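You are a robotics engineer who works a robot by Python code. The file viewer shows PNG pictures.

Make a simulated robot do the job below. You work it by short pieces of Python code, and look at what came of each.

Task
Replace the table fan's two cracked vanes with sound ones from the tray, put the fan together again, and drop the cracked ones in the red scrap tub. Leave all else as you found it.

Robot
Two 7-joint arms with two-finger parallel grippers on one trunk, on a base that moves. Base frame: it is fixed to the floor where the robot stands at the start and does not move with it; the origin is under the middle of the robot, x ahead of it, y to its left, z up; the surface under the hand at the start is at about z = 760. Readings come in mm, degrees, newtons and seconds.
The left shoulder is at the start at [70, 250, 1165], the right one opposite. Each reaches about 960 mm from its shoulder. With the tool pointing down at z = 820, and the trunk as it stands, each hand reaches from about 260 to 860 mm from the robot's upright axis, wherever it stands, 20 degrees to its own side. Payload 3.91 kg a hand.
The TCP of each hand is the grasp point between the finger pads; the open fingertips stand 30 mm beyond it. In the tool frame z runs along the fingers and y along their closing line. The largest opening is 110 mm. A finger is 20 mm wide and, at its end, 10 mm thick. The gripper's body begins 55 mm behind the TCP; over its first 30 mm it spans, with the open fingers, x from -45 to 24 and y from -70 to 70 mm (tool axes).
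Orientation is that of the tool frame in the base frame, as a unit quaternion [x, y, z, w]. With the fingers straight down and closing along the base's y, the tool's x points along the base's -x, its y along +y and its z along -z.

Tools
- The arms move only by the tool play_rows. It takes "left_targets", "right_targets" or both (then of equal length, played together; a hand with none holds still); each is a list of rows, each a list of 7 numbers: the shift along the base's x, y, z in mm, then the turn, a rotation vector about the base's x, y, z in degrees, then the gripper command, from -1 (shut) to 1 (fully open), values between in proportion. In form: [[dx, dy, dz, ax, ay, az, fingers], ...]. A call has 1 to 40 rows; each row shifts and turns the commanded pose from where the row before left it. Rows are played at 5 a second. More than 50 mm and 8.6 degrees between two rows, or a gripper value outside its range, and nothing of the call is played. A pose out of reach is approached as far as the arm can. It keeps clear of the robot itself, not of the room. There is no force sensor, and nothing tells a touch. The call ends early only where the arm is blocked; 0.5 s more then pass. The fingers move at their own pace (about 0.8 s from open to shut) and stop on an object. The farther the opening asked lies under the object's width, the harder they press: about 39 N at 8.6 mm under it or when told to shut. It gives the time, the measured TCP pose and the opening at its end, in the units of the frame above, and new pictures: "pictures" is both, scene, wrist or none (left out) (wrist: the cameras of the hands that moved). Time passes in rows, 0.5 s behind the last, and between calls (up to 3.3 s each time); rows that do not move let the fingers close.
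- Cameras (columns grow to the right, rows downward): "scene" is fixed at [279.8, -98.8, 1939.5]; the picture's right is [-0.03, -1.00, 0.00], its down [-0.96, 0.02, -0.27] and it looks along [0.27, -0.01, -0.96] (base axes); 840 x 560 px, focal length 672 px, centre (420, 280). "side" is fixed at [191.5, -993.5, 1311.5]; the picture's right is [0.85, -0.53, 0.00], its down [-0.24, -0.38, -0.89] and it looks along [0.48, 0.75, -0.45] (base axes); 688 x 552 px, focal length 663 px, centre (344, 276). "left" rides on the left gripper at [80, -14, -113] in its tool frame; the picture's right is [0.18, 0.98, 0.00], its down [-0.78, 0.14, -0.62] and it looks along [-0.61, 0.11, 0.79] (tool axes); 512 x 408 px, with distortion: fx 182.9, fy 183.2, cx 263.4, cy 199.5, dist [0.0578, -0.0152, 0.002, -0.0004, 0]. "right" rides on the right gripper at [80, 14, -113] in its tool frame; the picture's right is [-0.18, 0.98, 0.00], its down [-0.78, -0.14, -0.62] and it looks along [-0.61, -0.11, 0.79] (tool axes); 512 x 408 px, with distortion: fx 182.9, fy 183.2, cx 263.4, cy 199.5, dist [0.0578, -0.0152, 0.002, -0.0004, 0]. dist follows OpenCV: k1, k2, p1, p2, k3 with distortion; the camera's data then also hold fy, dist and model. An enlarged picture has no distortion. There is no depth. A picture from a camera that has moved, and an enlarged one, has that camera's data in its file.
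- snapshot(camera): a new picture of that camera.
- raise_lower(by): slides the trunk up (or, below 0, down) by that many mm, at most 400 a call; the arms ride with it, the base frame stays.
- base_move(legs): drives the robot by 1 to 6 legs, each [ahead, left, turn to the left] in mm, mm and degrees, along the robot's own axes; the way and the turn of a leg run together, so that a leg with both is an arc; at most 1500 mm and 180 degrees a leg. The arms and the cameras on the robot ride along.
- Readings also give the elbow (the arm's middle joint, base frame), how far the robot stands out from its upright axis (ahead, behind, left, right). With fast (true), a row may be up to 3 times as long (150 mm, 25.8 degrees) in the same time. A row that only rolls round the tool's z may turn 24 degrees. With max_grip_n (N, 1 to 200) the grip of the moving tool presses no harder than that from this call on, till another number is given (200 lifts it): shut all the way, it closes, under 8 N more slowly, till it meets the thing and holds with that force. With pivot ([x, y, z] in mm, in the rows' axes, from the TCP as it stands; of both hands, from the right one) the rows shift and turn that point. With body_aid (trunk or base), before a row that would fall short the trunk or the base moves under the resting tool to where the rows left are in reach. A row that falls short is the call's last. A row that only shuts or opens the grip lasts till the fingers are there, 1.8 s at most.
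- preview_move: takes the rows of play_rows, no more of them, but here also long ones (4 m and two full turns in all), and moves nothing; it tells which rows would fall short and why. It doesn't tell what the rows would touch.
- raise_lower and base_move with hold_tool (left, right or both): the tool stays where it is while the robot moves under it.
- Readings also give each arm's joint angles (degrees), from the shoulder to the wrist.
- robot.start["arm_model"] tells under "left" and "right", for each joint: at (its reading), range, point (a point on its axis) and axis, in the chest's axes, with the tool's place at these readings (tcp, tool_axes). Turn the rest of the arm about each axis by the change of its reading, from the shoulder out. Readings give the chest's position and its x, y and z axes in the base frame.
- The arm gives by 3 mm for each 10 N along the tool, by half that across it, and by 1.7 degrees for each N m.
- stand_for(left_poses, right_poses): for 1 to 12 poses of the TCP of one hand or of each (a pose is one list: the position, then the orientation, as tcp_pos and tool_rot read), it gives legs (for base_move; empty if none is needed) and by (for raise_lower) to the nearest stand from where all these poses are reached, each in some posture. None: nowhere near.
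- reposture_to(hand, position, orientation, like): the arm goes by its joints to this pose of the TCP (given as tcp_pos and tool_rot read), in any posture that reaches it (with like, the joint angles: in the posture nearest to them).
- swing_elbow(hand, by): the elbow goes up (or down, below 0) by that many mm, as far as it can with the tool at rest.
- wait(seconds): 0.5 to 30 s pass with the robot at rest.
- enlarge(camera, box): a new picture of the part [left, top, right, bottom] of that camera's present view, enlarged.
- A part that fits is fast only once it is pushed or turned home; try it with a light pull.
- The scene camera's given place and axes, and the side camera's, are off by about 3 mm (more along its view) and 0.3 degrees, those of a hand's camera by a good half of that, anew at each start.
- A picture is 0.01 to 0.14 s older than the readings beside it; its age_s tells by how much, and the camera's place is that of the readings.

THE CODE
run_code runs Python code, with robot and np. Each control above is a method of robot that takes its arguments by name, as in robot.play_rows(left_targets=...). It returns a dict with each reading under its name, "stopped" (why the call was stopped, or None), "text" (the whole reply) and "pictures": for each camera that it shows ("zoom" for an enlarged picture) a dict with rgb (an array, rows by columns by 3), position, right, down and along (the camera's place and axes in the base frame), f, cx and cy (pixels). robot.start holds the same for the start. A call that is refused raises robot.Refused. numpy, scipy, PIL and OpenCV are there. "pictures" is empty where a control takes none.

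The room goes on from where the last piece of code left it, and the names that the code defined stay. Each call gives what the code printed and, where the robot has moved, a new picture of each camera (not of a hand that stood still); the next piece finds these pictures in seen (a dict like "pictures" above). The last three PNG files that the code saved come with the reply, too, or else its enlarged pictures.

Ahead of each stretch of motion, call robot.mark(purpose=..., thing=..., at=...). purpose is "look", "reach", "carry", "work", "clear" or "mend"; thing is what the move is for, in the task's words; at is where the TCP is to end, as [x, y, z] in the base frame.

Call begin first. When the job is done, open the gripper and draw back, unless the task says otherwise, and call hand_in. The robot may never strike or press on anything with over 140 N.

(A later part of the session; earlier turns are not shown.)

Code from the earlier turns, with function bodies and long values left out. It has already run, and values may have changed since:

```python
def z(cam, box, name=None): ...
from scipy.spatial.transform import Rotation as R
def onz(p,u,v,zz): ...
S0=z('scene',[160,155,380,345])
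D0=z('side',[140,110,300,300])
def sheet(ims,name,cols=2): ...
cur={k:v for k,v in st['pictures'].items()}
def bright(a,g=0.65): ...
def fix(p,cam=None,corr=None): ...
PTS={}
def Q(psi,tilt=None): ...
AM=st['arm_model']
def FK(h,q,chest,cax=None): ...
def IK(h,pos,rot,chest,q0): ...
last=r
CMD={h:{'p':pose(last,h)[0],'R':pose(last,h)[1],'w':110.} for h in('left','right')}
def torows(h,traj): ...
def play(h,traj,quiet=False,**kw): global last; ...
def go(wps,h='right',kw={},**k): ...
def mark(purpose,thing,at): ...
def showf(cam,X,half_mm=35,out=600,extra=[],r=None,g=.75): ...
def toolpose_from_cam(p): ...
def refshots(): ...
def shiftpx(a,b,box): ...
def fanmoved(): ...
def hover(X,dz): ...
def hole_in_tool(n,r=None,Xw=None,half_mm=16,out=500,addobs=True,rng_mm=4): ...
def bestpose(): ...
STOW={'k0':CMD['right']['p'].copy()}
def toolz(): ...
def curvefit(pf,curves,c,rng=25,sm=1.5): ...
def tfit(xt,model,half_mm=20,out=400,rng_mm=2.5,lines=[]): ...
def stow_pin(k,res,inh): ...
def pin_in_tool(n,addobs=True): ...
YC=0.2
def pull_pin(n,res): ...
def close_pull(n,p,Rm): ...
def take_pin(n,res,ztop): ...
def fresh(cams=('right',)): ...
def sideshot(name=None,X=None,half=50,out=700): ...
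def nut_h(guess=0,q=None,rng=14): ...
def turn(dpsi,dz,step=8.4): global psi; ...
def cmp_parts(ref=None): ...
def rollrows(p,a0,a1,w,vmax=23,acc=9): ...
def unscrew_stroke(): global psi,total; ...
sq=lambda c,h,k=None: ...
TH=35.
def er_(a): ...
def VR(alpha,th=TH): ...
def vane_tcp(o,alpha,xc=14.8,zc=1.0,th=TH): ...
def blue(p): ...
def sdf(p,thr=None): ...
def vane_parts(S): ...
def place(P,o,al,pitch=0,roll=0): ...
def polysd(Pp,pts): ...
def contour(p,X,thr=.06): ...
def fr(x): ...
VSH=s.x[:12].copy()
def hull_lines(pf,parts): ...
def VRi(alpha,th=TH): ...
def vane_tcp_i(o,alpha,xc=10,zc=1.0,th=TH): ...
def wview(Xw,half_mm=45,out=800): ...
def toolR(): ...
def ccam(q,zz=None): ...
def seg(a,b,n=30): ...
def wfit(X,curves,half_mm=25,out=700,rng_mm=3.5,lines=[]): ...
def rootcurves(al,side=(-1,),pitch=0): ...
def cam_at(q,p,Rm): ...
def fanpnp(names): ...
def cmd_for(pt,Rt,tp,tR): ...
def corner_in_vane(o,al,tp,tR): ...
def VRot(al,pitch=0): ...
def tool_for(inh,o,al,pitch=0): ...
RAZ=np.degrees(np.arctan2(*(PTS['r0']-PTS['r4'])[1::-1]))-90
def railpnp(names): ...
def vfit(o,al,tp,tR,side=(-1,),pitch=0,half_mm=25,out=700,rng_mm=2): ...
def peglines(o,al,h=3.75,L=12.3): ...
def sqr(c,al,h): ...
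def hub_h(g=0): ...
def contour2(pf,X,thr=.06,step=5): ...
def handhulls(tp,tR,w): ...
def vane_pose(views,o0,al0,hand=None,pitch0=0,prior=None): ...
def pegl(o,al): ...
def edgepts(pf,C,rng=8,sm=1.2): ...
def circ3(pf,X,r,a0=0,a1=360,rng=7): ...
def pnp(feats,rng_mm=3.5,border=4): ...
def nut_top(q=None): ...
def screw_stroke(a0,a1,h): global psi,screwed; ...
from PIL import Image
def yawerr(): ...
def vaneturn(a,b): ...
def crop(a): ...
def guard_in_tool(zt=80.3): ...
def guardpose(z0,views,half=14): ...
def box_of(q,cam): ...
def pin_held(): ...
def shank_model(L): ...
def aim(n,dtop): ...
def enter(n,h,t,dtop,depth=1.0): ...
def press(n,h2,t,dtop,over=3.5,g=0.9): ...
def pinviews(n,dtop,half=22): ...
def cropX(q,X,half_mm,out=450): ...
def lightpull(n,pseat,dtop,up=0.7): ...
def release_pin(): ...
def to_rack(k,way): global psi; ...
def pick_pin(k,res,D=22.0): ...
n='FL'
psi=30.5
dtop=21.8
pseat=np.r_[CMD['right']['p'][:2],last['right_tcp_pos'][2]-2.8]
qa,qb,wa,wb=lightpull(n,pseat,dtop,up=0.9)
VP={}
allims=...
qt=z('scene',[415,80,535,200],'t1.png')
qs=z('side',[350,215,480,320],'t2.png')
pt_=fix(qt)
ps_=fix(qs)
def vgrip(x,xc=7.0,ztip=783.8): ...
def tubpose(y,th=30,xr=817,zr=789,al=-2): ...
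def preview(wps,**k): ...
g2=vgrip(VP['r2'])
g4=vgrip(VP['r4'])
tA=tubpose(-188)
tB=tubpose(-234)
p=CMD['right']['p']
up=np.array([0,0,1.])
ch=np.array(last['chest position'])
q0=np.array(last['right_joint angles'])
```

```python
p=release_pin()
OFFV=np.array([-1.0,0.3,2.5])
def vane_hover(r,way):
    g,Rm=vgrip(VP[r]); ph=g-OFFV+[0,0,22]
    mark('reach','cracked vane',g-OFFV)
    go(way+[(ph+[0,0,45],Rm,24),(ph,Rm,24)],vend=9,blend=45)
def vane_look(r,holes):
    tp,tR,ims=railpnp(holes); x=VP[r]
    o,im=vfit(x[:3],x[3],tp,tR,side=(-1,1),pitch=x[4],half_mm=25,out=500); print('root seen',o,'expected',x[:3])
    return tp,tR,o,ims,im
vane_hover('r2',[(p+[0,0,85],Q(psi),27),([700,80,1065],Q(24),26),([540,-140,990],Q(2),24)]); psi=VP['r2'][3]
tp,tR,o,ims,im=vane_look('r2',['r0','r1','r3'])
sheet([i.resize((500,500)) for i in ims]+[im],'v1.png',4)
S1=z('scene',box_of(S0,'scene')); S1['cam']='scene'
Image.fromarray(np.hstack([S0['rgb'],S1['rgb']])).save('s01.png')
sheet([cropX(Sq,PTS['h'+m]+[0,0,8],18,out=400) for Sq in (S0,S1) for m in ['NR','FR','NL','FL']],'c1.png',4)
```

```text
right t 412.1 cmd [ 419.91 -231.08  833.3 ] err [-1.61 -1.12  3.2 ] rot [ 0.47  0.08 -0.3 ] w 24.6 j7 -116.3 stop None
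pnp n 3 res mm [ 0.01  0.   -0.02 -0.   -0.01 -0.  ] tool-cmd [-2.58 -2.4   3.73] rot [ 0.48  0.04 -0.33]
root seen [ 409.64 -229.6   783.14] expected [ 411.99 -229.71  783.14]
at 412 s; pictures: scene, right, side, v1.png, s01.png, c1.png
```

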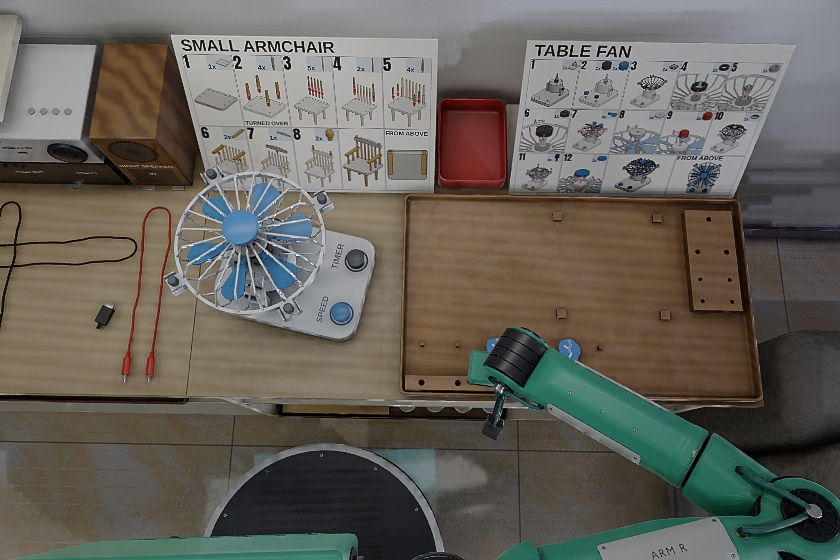

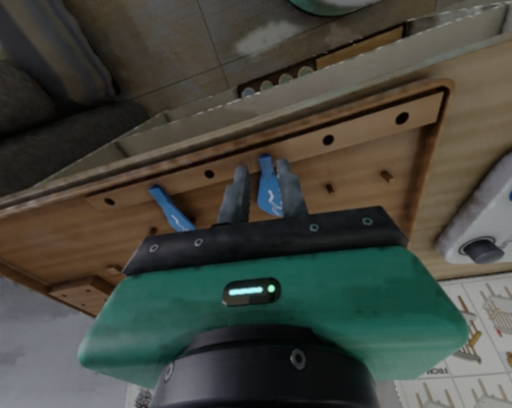

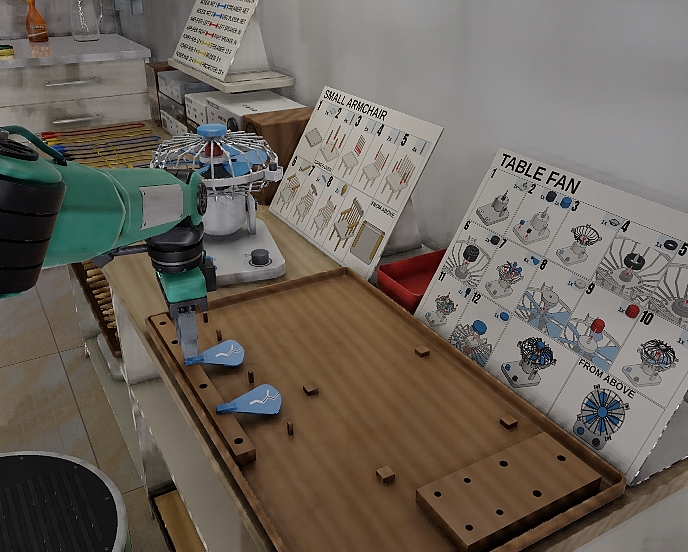

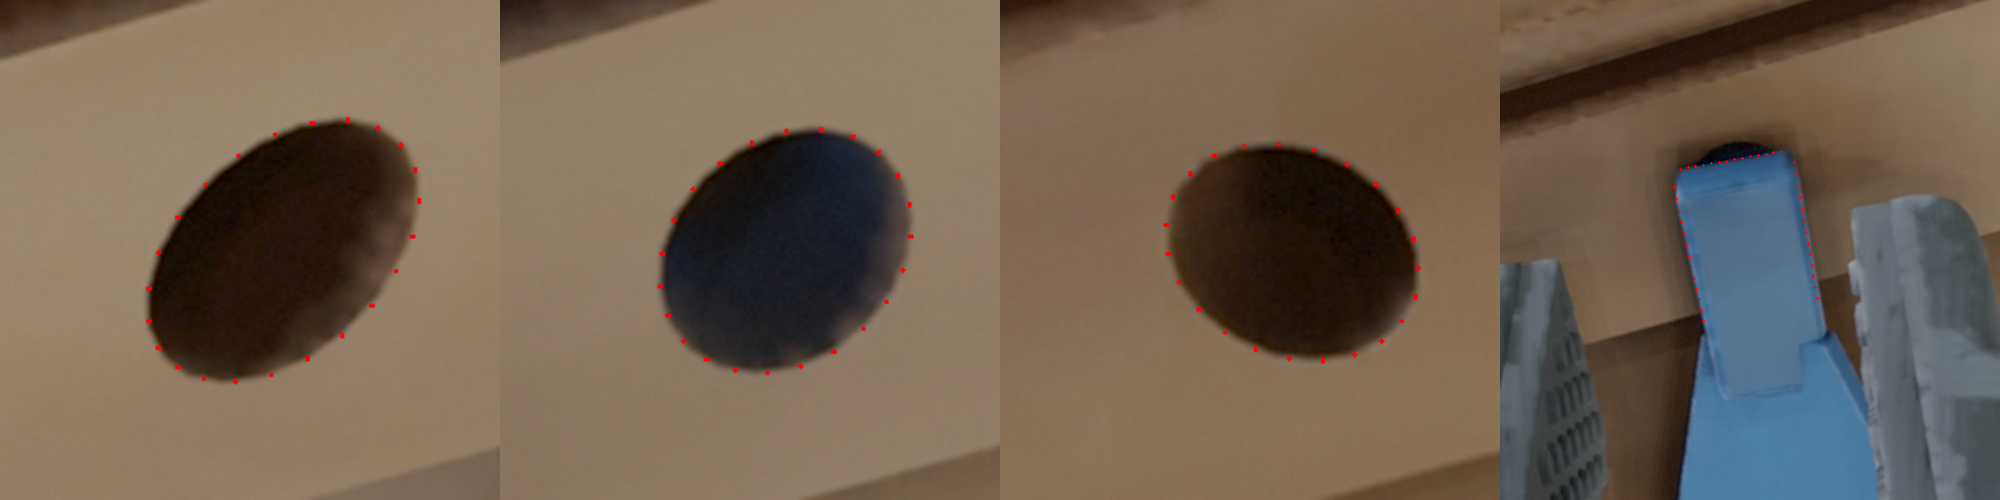

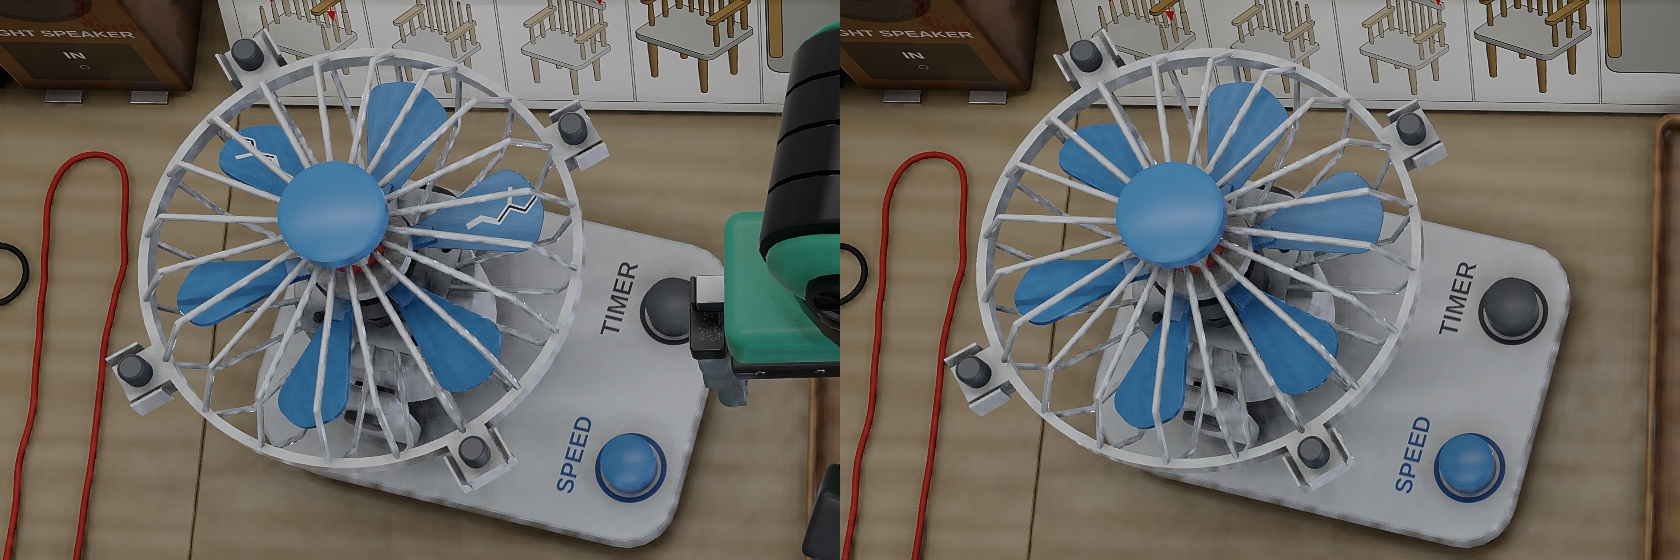

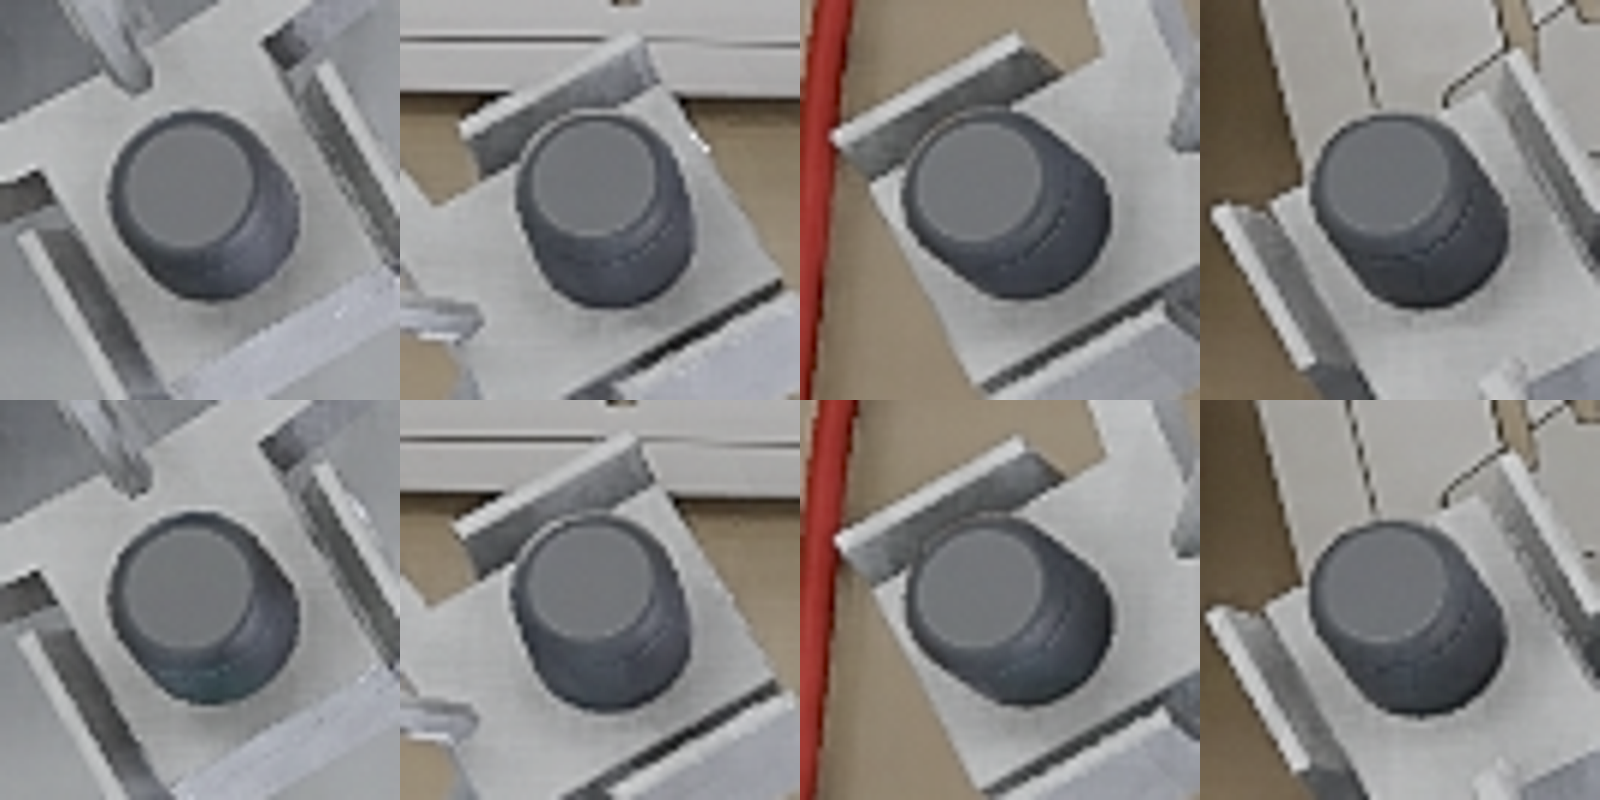

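```python
def vane_down(r,tp,tR):
    g,Rm=vgrip(VP[r]); pc,Rc=cmd_for(g,Rm,tp,tR); pc=pc+[0,0,0.4]
    go([(pc+[0,0,11],Rc,24),(pc,Rc,24)],acc=6,blend=4)
def vane_check(r,holes):
    tp,tR,ims=railpnp(holes); x=VP[r]
    d=tp+tR.apply([0,YC,30])-x[:3]; d=np.array([d@er_(x[3]),d@er_(x[3]+90),d[2]]); print('fingertip centre in vane',d,'tip z',d[2]+x[2])
    q,im=wview(x[:3]+8*er_(x[3])+[0,0,5],half_mm=25,out=500)
    q,im2=showf('side',x[:3]+12*er_(x[3])+[0,0,8],half_mm=30,out=500,r=False)
    return d,[im,im2]
vane_down('r2',tp,tR)
d,ims=vane_check('r2',['r0','r1','r3']); sheet(ims,'v1.png',2)
```

```text
right t 413.3 cmd [ 421.46 -228.58  810.47] err [-0.66 -0.72  2.53] rot [ 0.6   0.03 -0.62] w 24.6 j7 -114.6 stop None
pnp n 3 res mm [ 0.01  0.01 -0.01 -0.02 -0.    0.01] tool-cmd [-1.48 -0.8   3.32] rot [ 0.47  0.05 -0.65]
fingertip centre in vane [7.84 1.74 0.65] tip z 783.7863518377989
at 413 s; pictures: scene, right, side, v1.png
```

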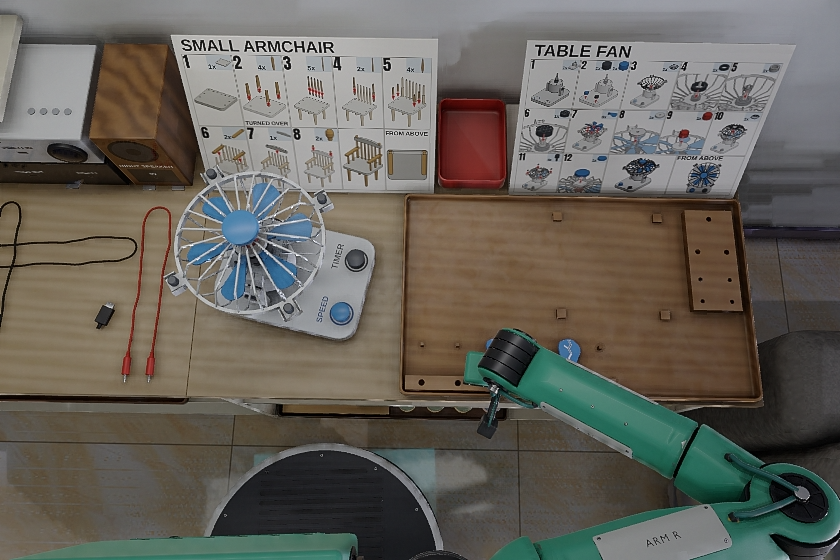

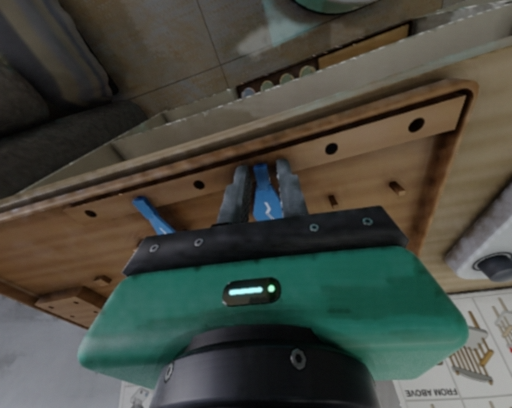

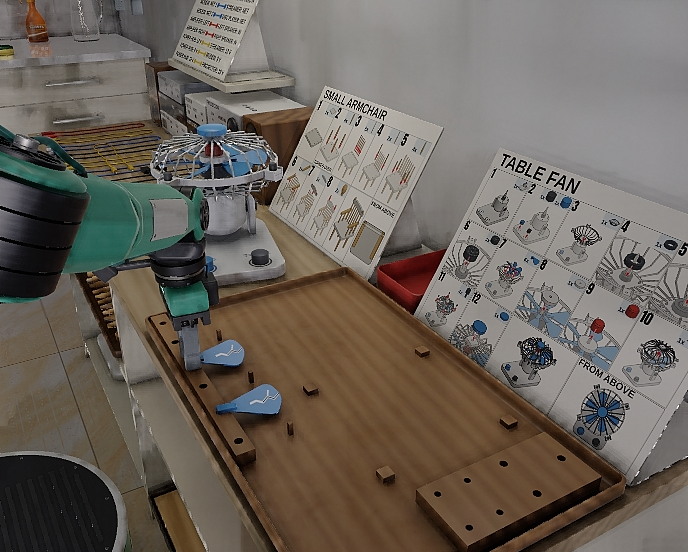

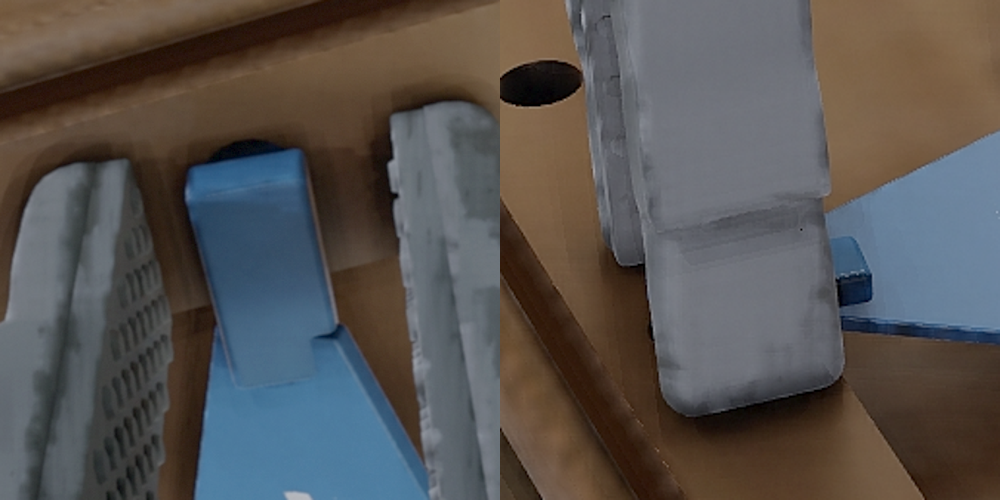

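```python
def vane_close(r,d):
    x=VP[r]; p=CMD['right']['p']-0.8*(d[0]-6.8)*er_(x[3])-0.8*d[1]*er_(x[3]+90); Rm=CMD['right']['R']
    play('right',[(p,Rm,20),(p,Rm,0),(p,Rm,0),(p,Rm,0),(p,Rm,0)],max_grip_n=25)
    assert 9<last['right_grip_width']<13.5
    return p,Rm
p,Rm=vane_close('r2',d)
q,im0=wview(VP['r2'][:3]+20*er_(VP['r2'][3])+[0,0,5],half_mm=35,out=500)
mark('carry','cracked vane: to the red scrap tub',tA[0])
go([(p+[0,0,30],Rm)],acc=6)
q,im1=wview(VP['r2'][:3]+20*er_(VP['r2'][3])+[0,0,35],half_mm=35,out=500)
q,im2=showf('side',VP['r2'][:3]+40*er_(VP['r2'][3])+[0,0,30],half_mm=65,out=500,r=False)
sheet([im0,im1,im2],'v1.png',3)
assert 9<last['right_grip_width']<13.5
pre=tA[0]+[-32,0,42]
go([(p+[25,3,60],Rm),(pre+[-70,-5,18],tA[1]),(pre,tA[1])],acc=12,vend=8,blend=40)
qt=z('scene',[380,60,590,260],'t1.png'); qs=z('side',[290,130,500,330],'t2.png')
```

```text
right t 414.8 cmd [ 420.42 -229.82  810.47] err [-0.62  0.02  3.33] rot [ 0.11 -0.28 -0.28] w 11.0 j7 -114.7 stop None
right t 416.1 cmd [ 420.42 -229.82  840.47] err [-0.12 -0.68  3.63] rot [-0.   -0.27 -0.17] w 11.0 j7 -115.8 stop None
right t 419.2 cmd [ 778.66 -187.78  861.98] err [-0.36 -0.62  1.92] rot [ 0.29 -0.02 -0.41] w 11.0 j7 -125.4 stop None
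at 419 s; pictures: scene, right, side, v1.png, t1.png, t2.png
```

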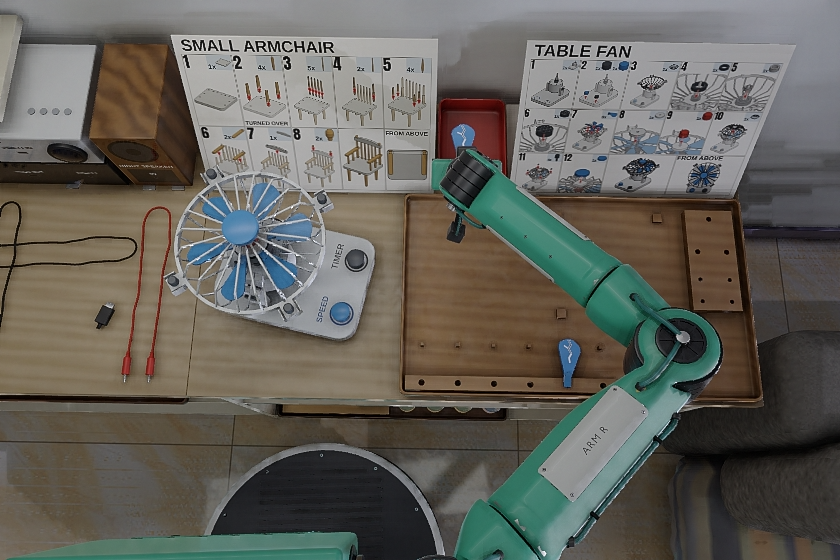

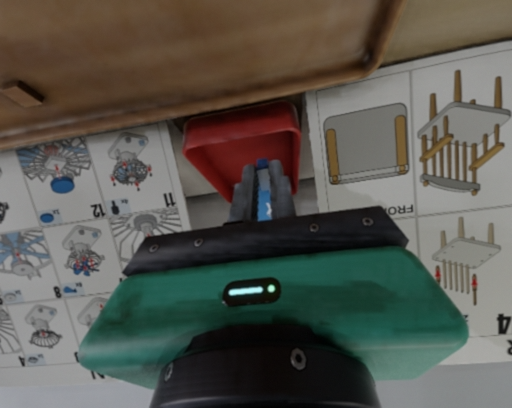

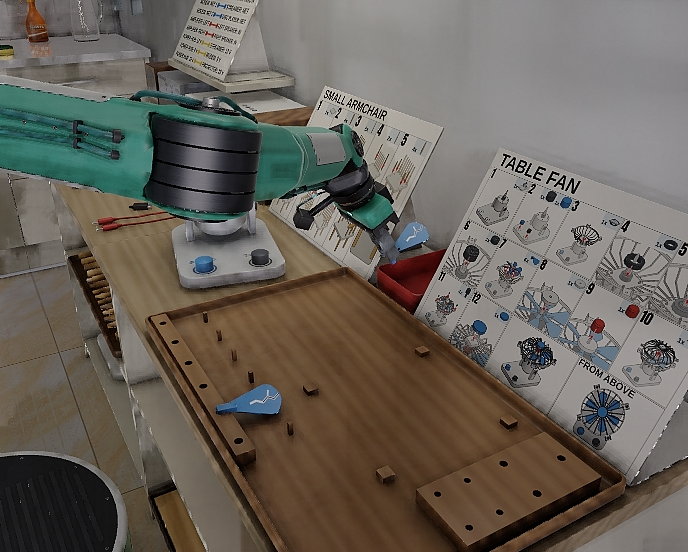

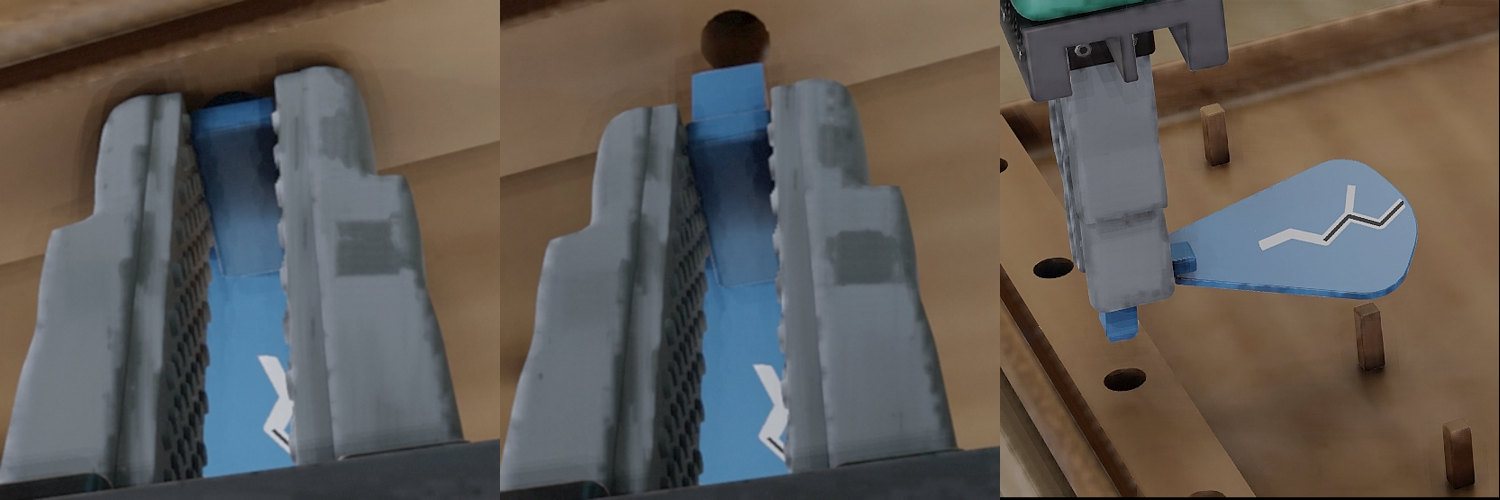

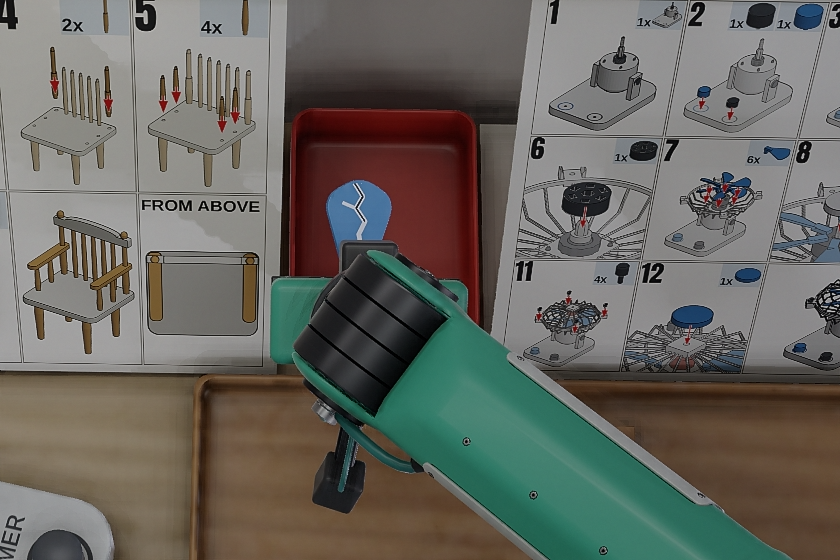

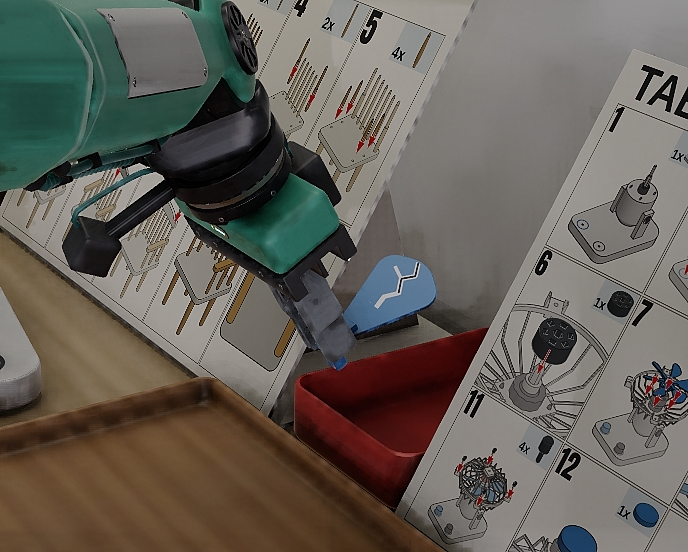

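```python
def tri2(a,ua,b,ub):
    def ray(p,uv):
        d=np.array(p['along'])+np.array(p['right'])*(uv[0]-p['cx'])/p['f']+np.array(p['down'])*(uv[1]-p['cy'])/p['f']; return np.array(p['position']),d/np.linalg.norm(d)
    A=np.zeros((3,3));B=np.zeros(3); rs=[ray(a,ua),ray(b,ub)]
    for o,d in rs: M=np.eye(3)-np.outer(d,d); A+=M; B+=M@o
    X=np.linalg.solve(A,B); return X.round(1),[round(np.linalg.norm((np.eye(3)-np.outer(d,d))@(X-o)),1) for o,d in rs]
print('chair',tri2(pt_,(187,343),ps_,(175,102)),tri2(pt_,(25,340),ps_,(80,47)),tri2(pt_,(228,529),ps_,(83,340)))
print('fan sheet',tri2(pt_,(577,536),ps_,(334,532)),tri2(pt_,(652,131),ps_,(617,25)),tri2(pt_,(622,339),ps_,(482,287)))
qt['cam']='scene'; qs['cam']='side'; a=fix(qt); b=fix(qs); tp,tR=toolpose_from_cam(cur['right'])
X,e=tri2(a,(467,283),b,(356,252)); print(X,e,tR.inv().apply(X-tp))
for y in (-188,-234):
    pp,Rm=tubpose(y)
    print(y,[(pp+Rm.apply([-47,s*72,zz])).round(0) for s in(-1,1) for zz in(-45,-100)])
```

```text
chair (array([ 820.8, -123.3,  844.5]), [np.float64(0.9), np.float64(0.9)]) (array([824.4, -61.4, 842.2]), [np.float64(0.6), np.float64(0.6)]) (array([ 773.9, -139.1,  774.4]), [np.float64(1.1), np.float64(1.1)])
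fan sheet (array([ 770.3, -279.4,  769.9]), [np.float64(2.1), np.float64(2.1)]) (array([ 860.5, -291.3,  921.8]), [np.float64(0.9), np.float64(0.9)]) (array([ 816.7, -288.8,  845.8]), [np.float64(0.0), np.float64(0.0)])
[ 762.9 -246.7  924.9] [np.float64(0.4), np.float64(0.4)] [-20.04 -60.5  -58.32]
-188 [array([ 826., -260.,  882.]), array([ 799., -259.,  930.]), array([ 831., -116.,  882.]), array([ 804., -115.,  930.])]
-234 [array([ 826., -306.,  882.]), array([ 799., -305.,  930.]), array([ 831., -162.,  882.]), array([ 804., -161.,  930.])]
at 419 s; pictures: none, as the robot has not moved
```

```python
def drop(y):
    pp,Rm=tubpose(y,xr=815,zr=786)
    mark('carry','cracked vane: into the red scrap tub',pp)
    go([(pp,Rm)],acc=8)
    mark('clear','cracked vane: drop it in the red scrap tub',pp+[-35,0,50])
    play('right',[(pp,Rm,30)]*3)
    return pp,Rm
pp,Rm=drop(-188)
qw=z('right',[180,90,350,225],'w1.png')
assert last['right_grip_width']>25
vane_hover('r4',[(pp+[-38,0,58],Rm,28),([600,-280,900],R.from_rotvec(-np.radians(12)*er_(85))*Q(-5),24)])
tp,tR,o,ims,im=vane_look('r4',['r1','r2','r3'])
sheet([i.resize((400,400)) for i in ims]+[im.resize((400,400))],'v1.png',4)
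qt=z('scene',[415,80,535,200],'t1.png')
```

```text
right t 420.5 cmd [ 808.66 -187.78  816.98] err [-1.66 -0.42  2.52] rot [ 0.15 -0.02 -0.33] w 11.0 j7 -128.0 stop None
right t 421.5 cmd [ 808.66 -187.78  816.98] err [-1.76 -0.22  2.52] rot [ 0.15 -0.02 -0.33] w 29.8 j7 -128.1 stop None
right t 425.1 cmd [ 414.83 -355.12  833.3 ] err [-1.23 -0.38  2.8 ] rot [ 0.11 -0.12 -0.43] w 24.3 j7 -140.0 stop None
pnp n 3 res mm [ 0.01 -0.01  0.01  0.   -0.02  0.01] tool-cmd [-2.21 -1.26  3.65] rot [ 0.07 -0.1  -0.43]
root seen [ 404.54 -353.71  783.15] expected [ 406.91 -353.76  783.15]
at 425 s; pictures: scene, right, side, w1.png, v1.png, t1.png
```

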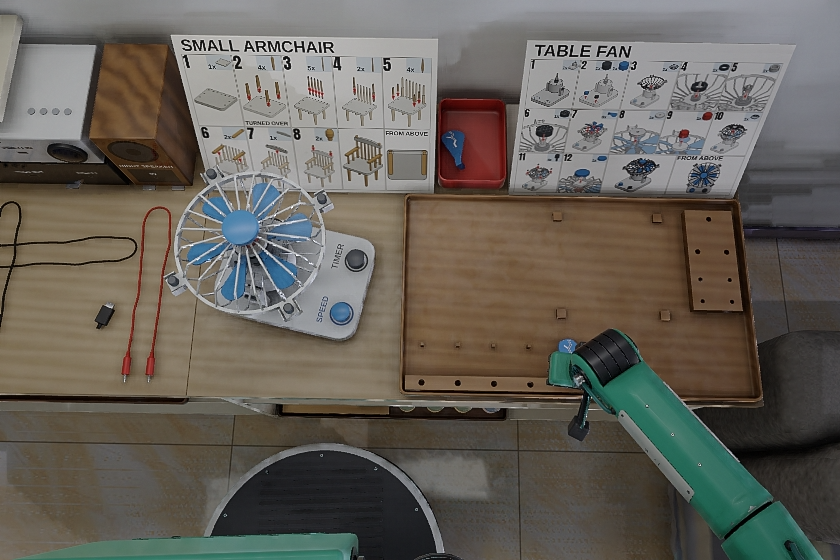

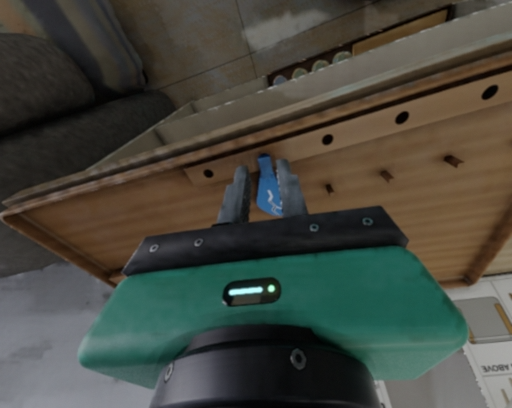

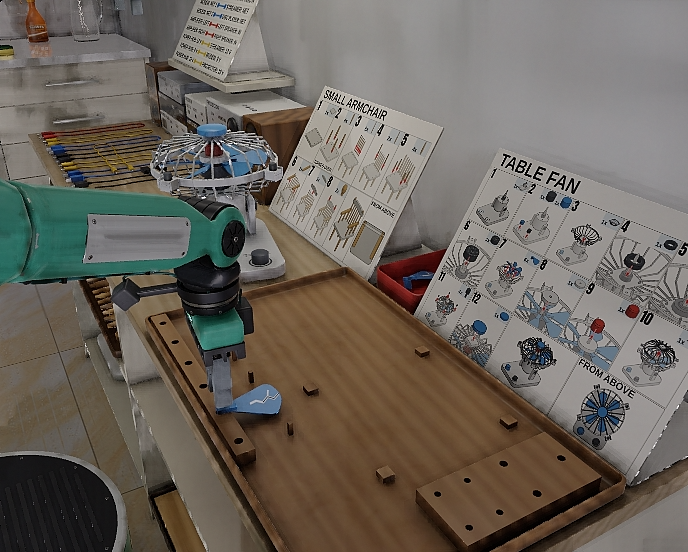

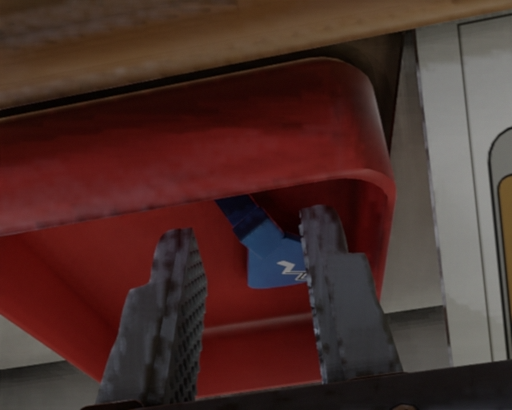

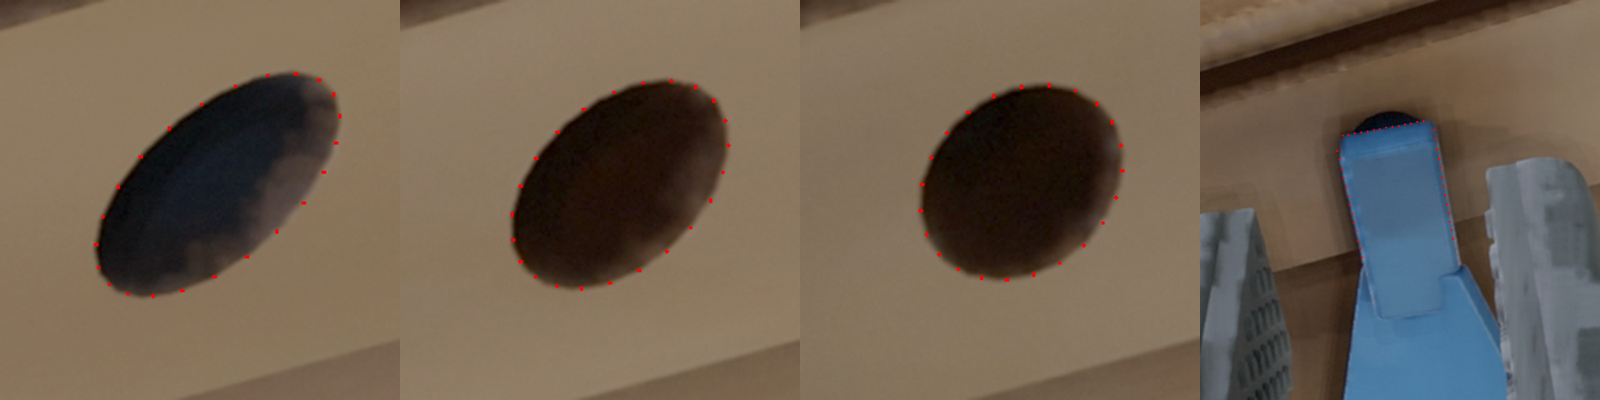

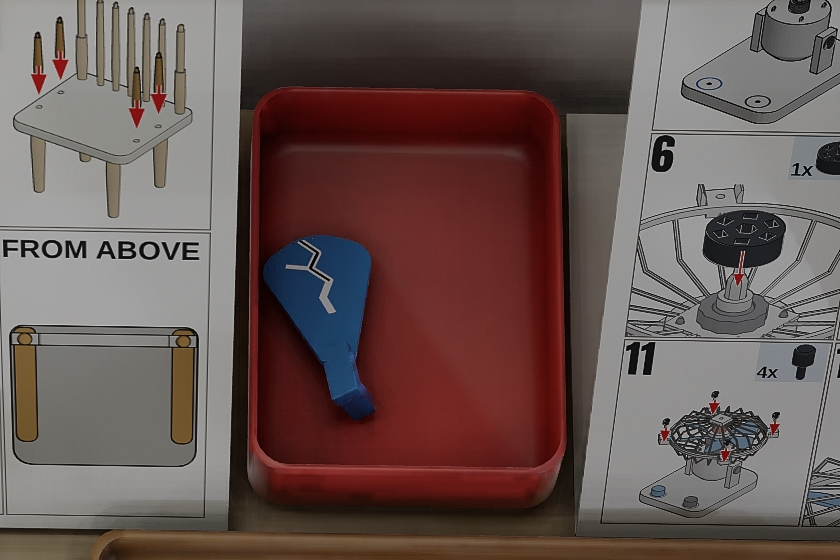

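```python
vane_down('r4',tp+[0.4,0.7,0],tR)
d,ims=vane_check('r4',['r1','r2','r3'])
assert abs(d[1])<2.5 and 4<d[0]<9.5 and -0.8<d[2]<2.2
p,Rm=vane_close('r4',d)
tB=tubpose(-238,xr=815,zr=786); pre=tB[0]+[-32,0,45]
mark('carry','cracked vane: to the red scrap tub',tB[0])
go([(p+[0,0,45],Rm),(pre+[-75,-12,22],tB[1]),(pre,tB[1])],acc=9,vend=8,blend=18)
assert 9<last['right_grip_width']<13.5
sheet(ims,'v1.png',2)
qt=z('scene',[380,60,590,260],'t1.png'); qs=z('side',[290,130,500,330],'t2.png')
```

```text
right t 426.2 cmd [ 415.61 -354.46  810.55] err [-0.21 -0.64  2.45] rot [ 0.18 -0.11 -0.41] w 24.3 j7 -139.5 stop None
pnp n 2 res mm [ 0.02 -0.01 -0.03  0.01] tool-cmd [-1.42 -1.16  3.57] rot [ 0.21 -0.13 -0.36]
fingertip centre in vane [ 7.48 -0.46  0.98] tip z 784.1219762276355
right t 428.0 cmd [ 415.13 -354.01  810.55] err [-1.33 -0.09  3.85] rot [ 0.32  0.11 -0.41] w 11.0 j7 -139.7 stop None
right t 431.5 cmd [ 776.66 -237.78  861.98] err [-0.66 -0.22  3.12] rot [ 0.68  0.08 -0.07] w 11.0 j7 -131.8 stop None
at 431 s; pictures: scene, right, side, v1.png, t1.png, t2.png
```

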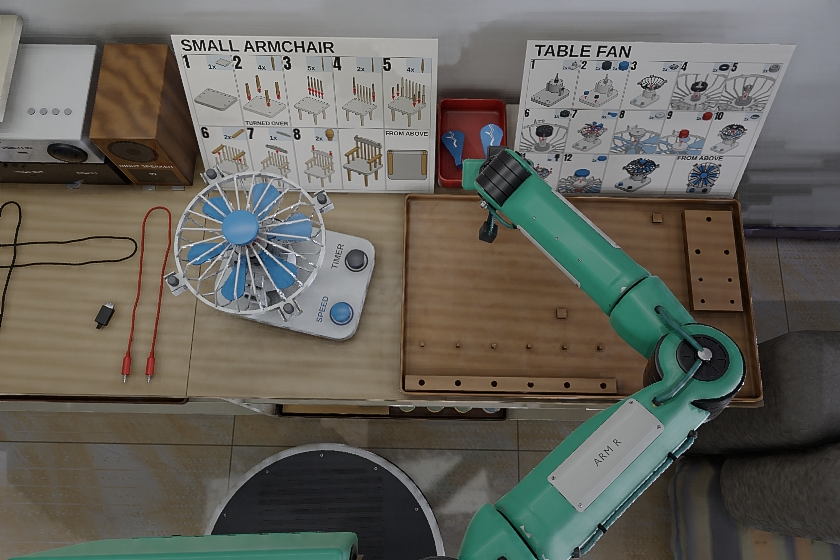

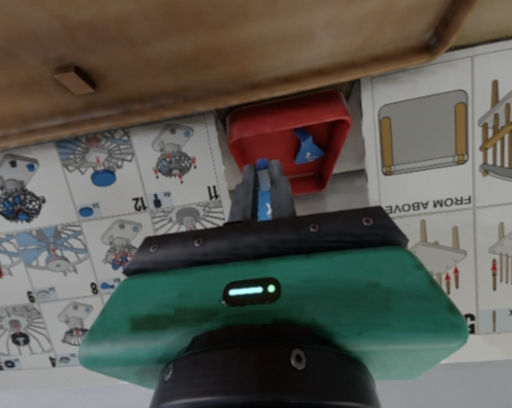

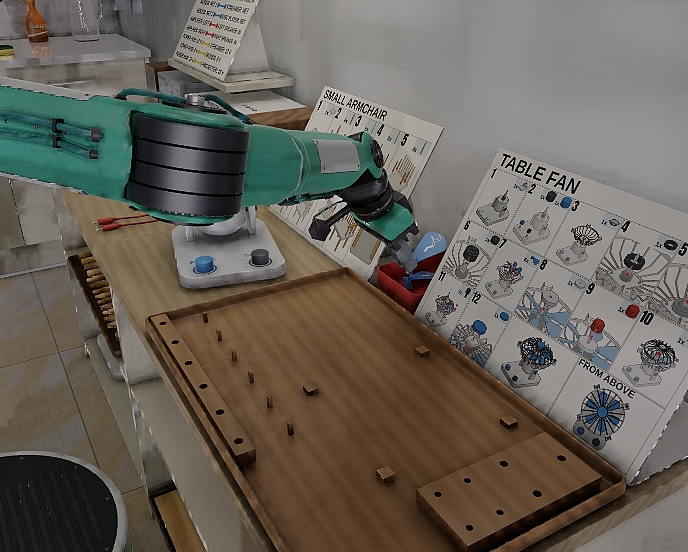

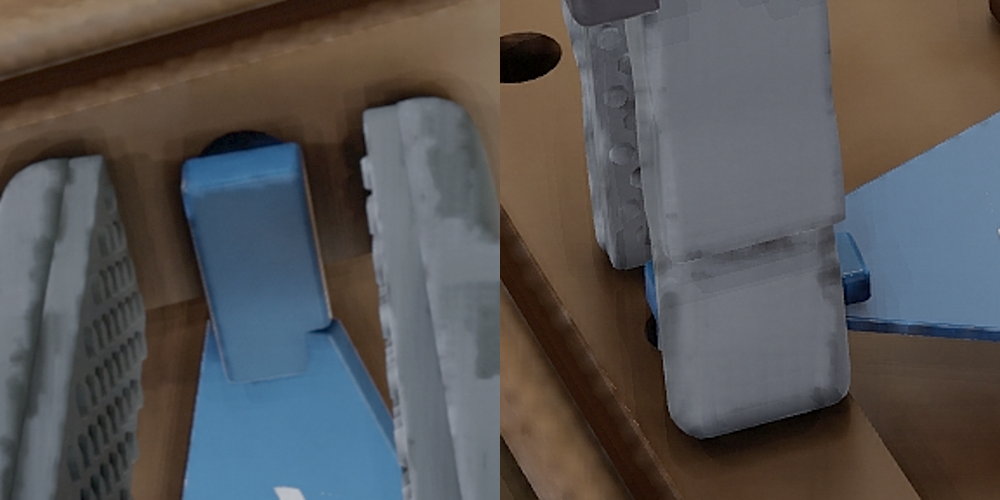

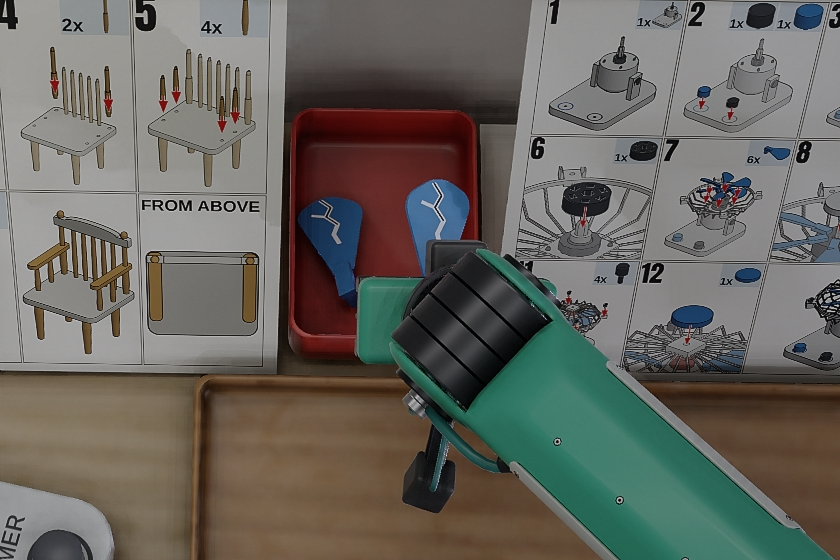

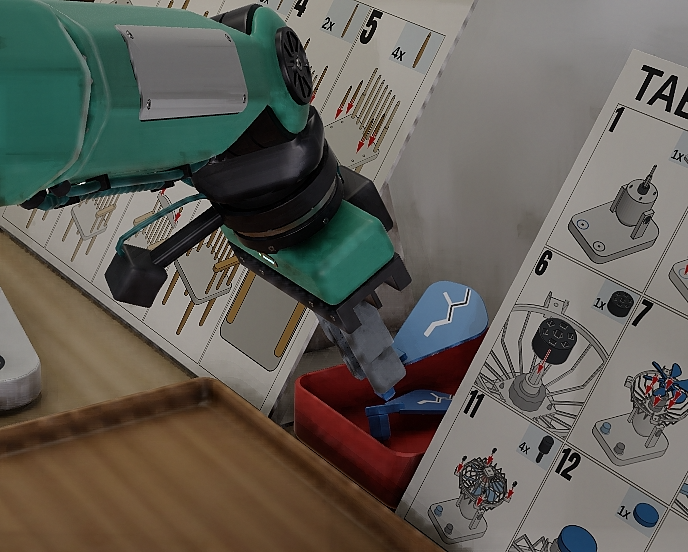

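```python
pp,Rm=drop(-232)
assert last['right_grip_width']>25
pe=np.array([560,-330,1020.])
mark('clear','hand clear of the tub and the fan',pe)
go([(pp+[-40,0,60],Rm,32),(pe,Q(-10),110)],acc=12,blend=40,kw={'max_grip_n':200})
qt=z('scene',[415,80,535,200],'t1.png')
D1=z('side',box_of(D0,'side')); D1['cam']='side'
Image.fromarray(np.hstack([D0['rgb'],D1['rgb']])).save('d01.png')
s0=robot.start['pictures']['scene']['rgb']; s1=robot.snapshot(camera='scene')['pictures']['scene']['rgb']
Image.fromarray(np.hstack([s0,s1])).save('s01.png'); fanmoved()
```

```text
right t 432.9 cmd [ 808.66 -231.78  816.98] err [-0.16  0.18  2.92] rot [ 0.68  0.08 -0.07] w 11.0 j7 -133.8 stop None
right t 433.8 cmd [ 808.66 -231.78  816.98] err [-0.26  0.58  2.62] rot [ 0.68  0.19 -0.07] w 29.9 j7 -133.8 stop None
right t 436.6 cmd [ 560. -330. 1020.] err [ 0.1 -0.1  2.1] rot [ 0.23 -0.02 -0.21] w 107.8 j7 -138.7 stop None
fan base shift mm: [(array([0.01, 0.03]), 0.99), (array([-0.02,  0.  ]), 0.99), (array([-0.19, -0.  ]), 0.97)]
at 437 s; pictures: scene, right, side, t1.png, d01.png, s01.png
```

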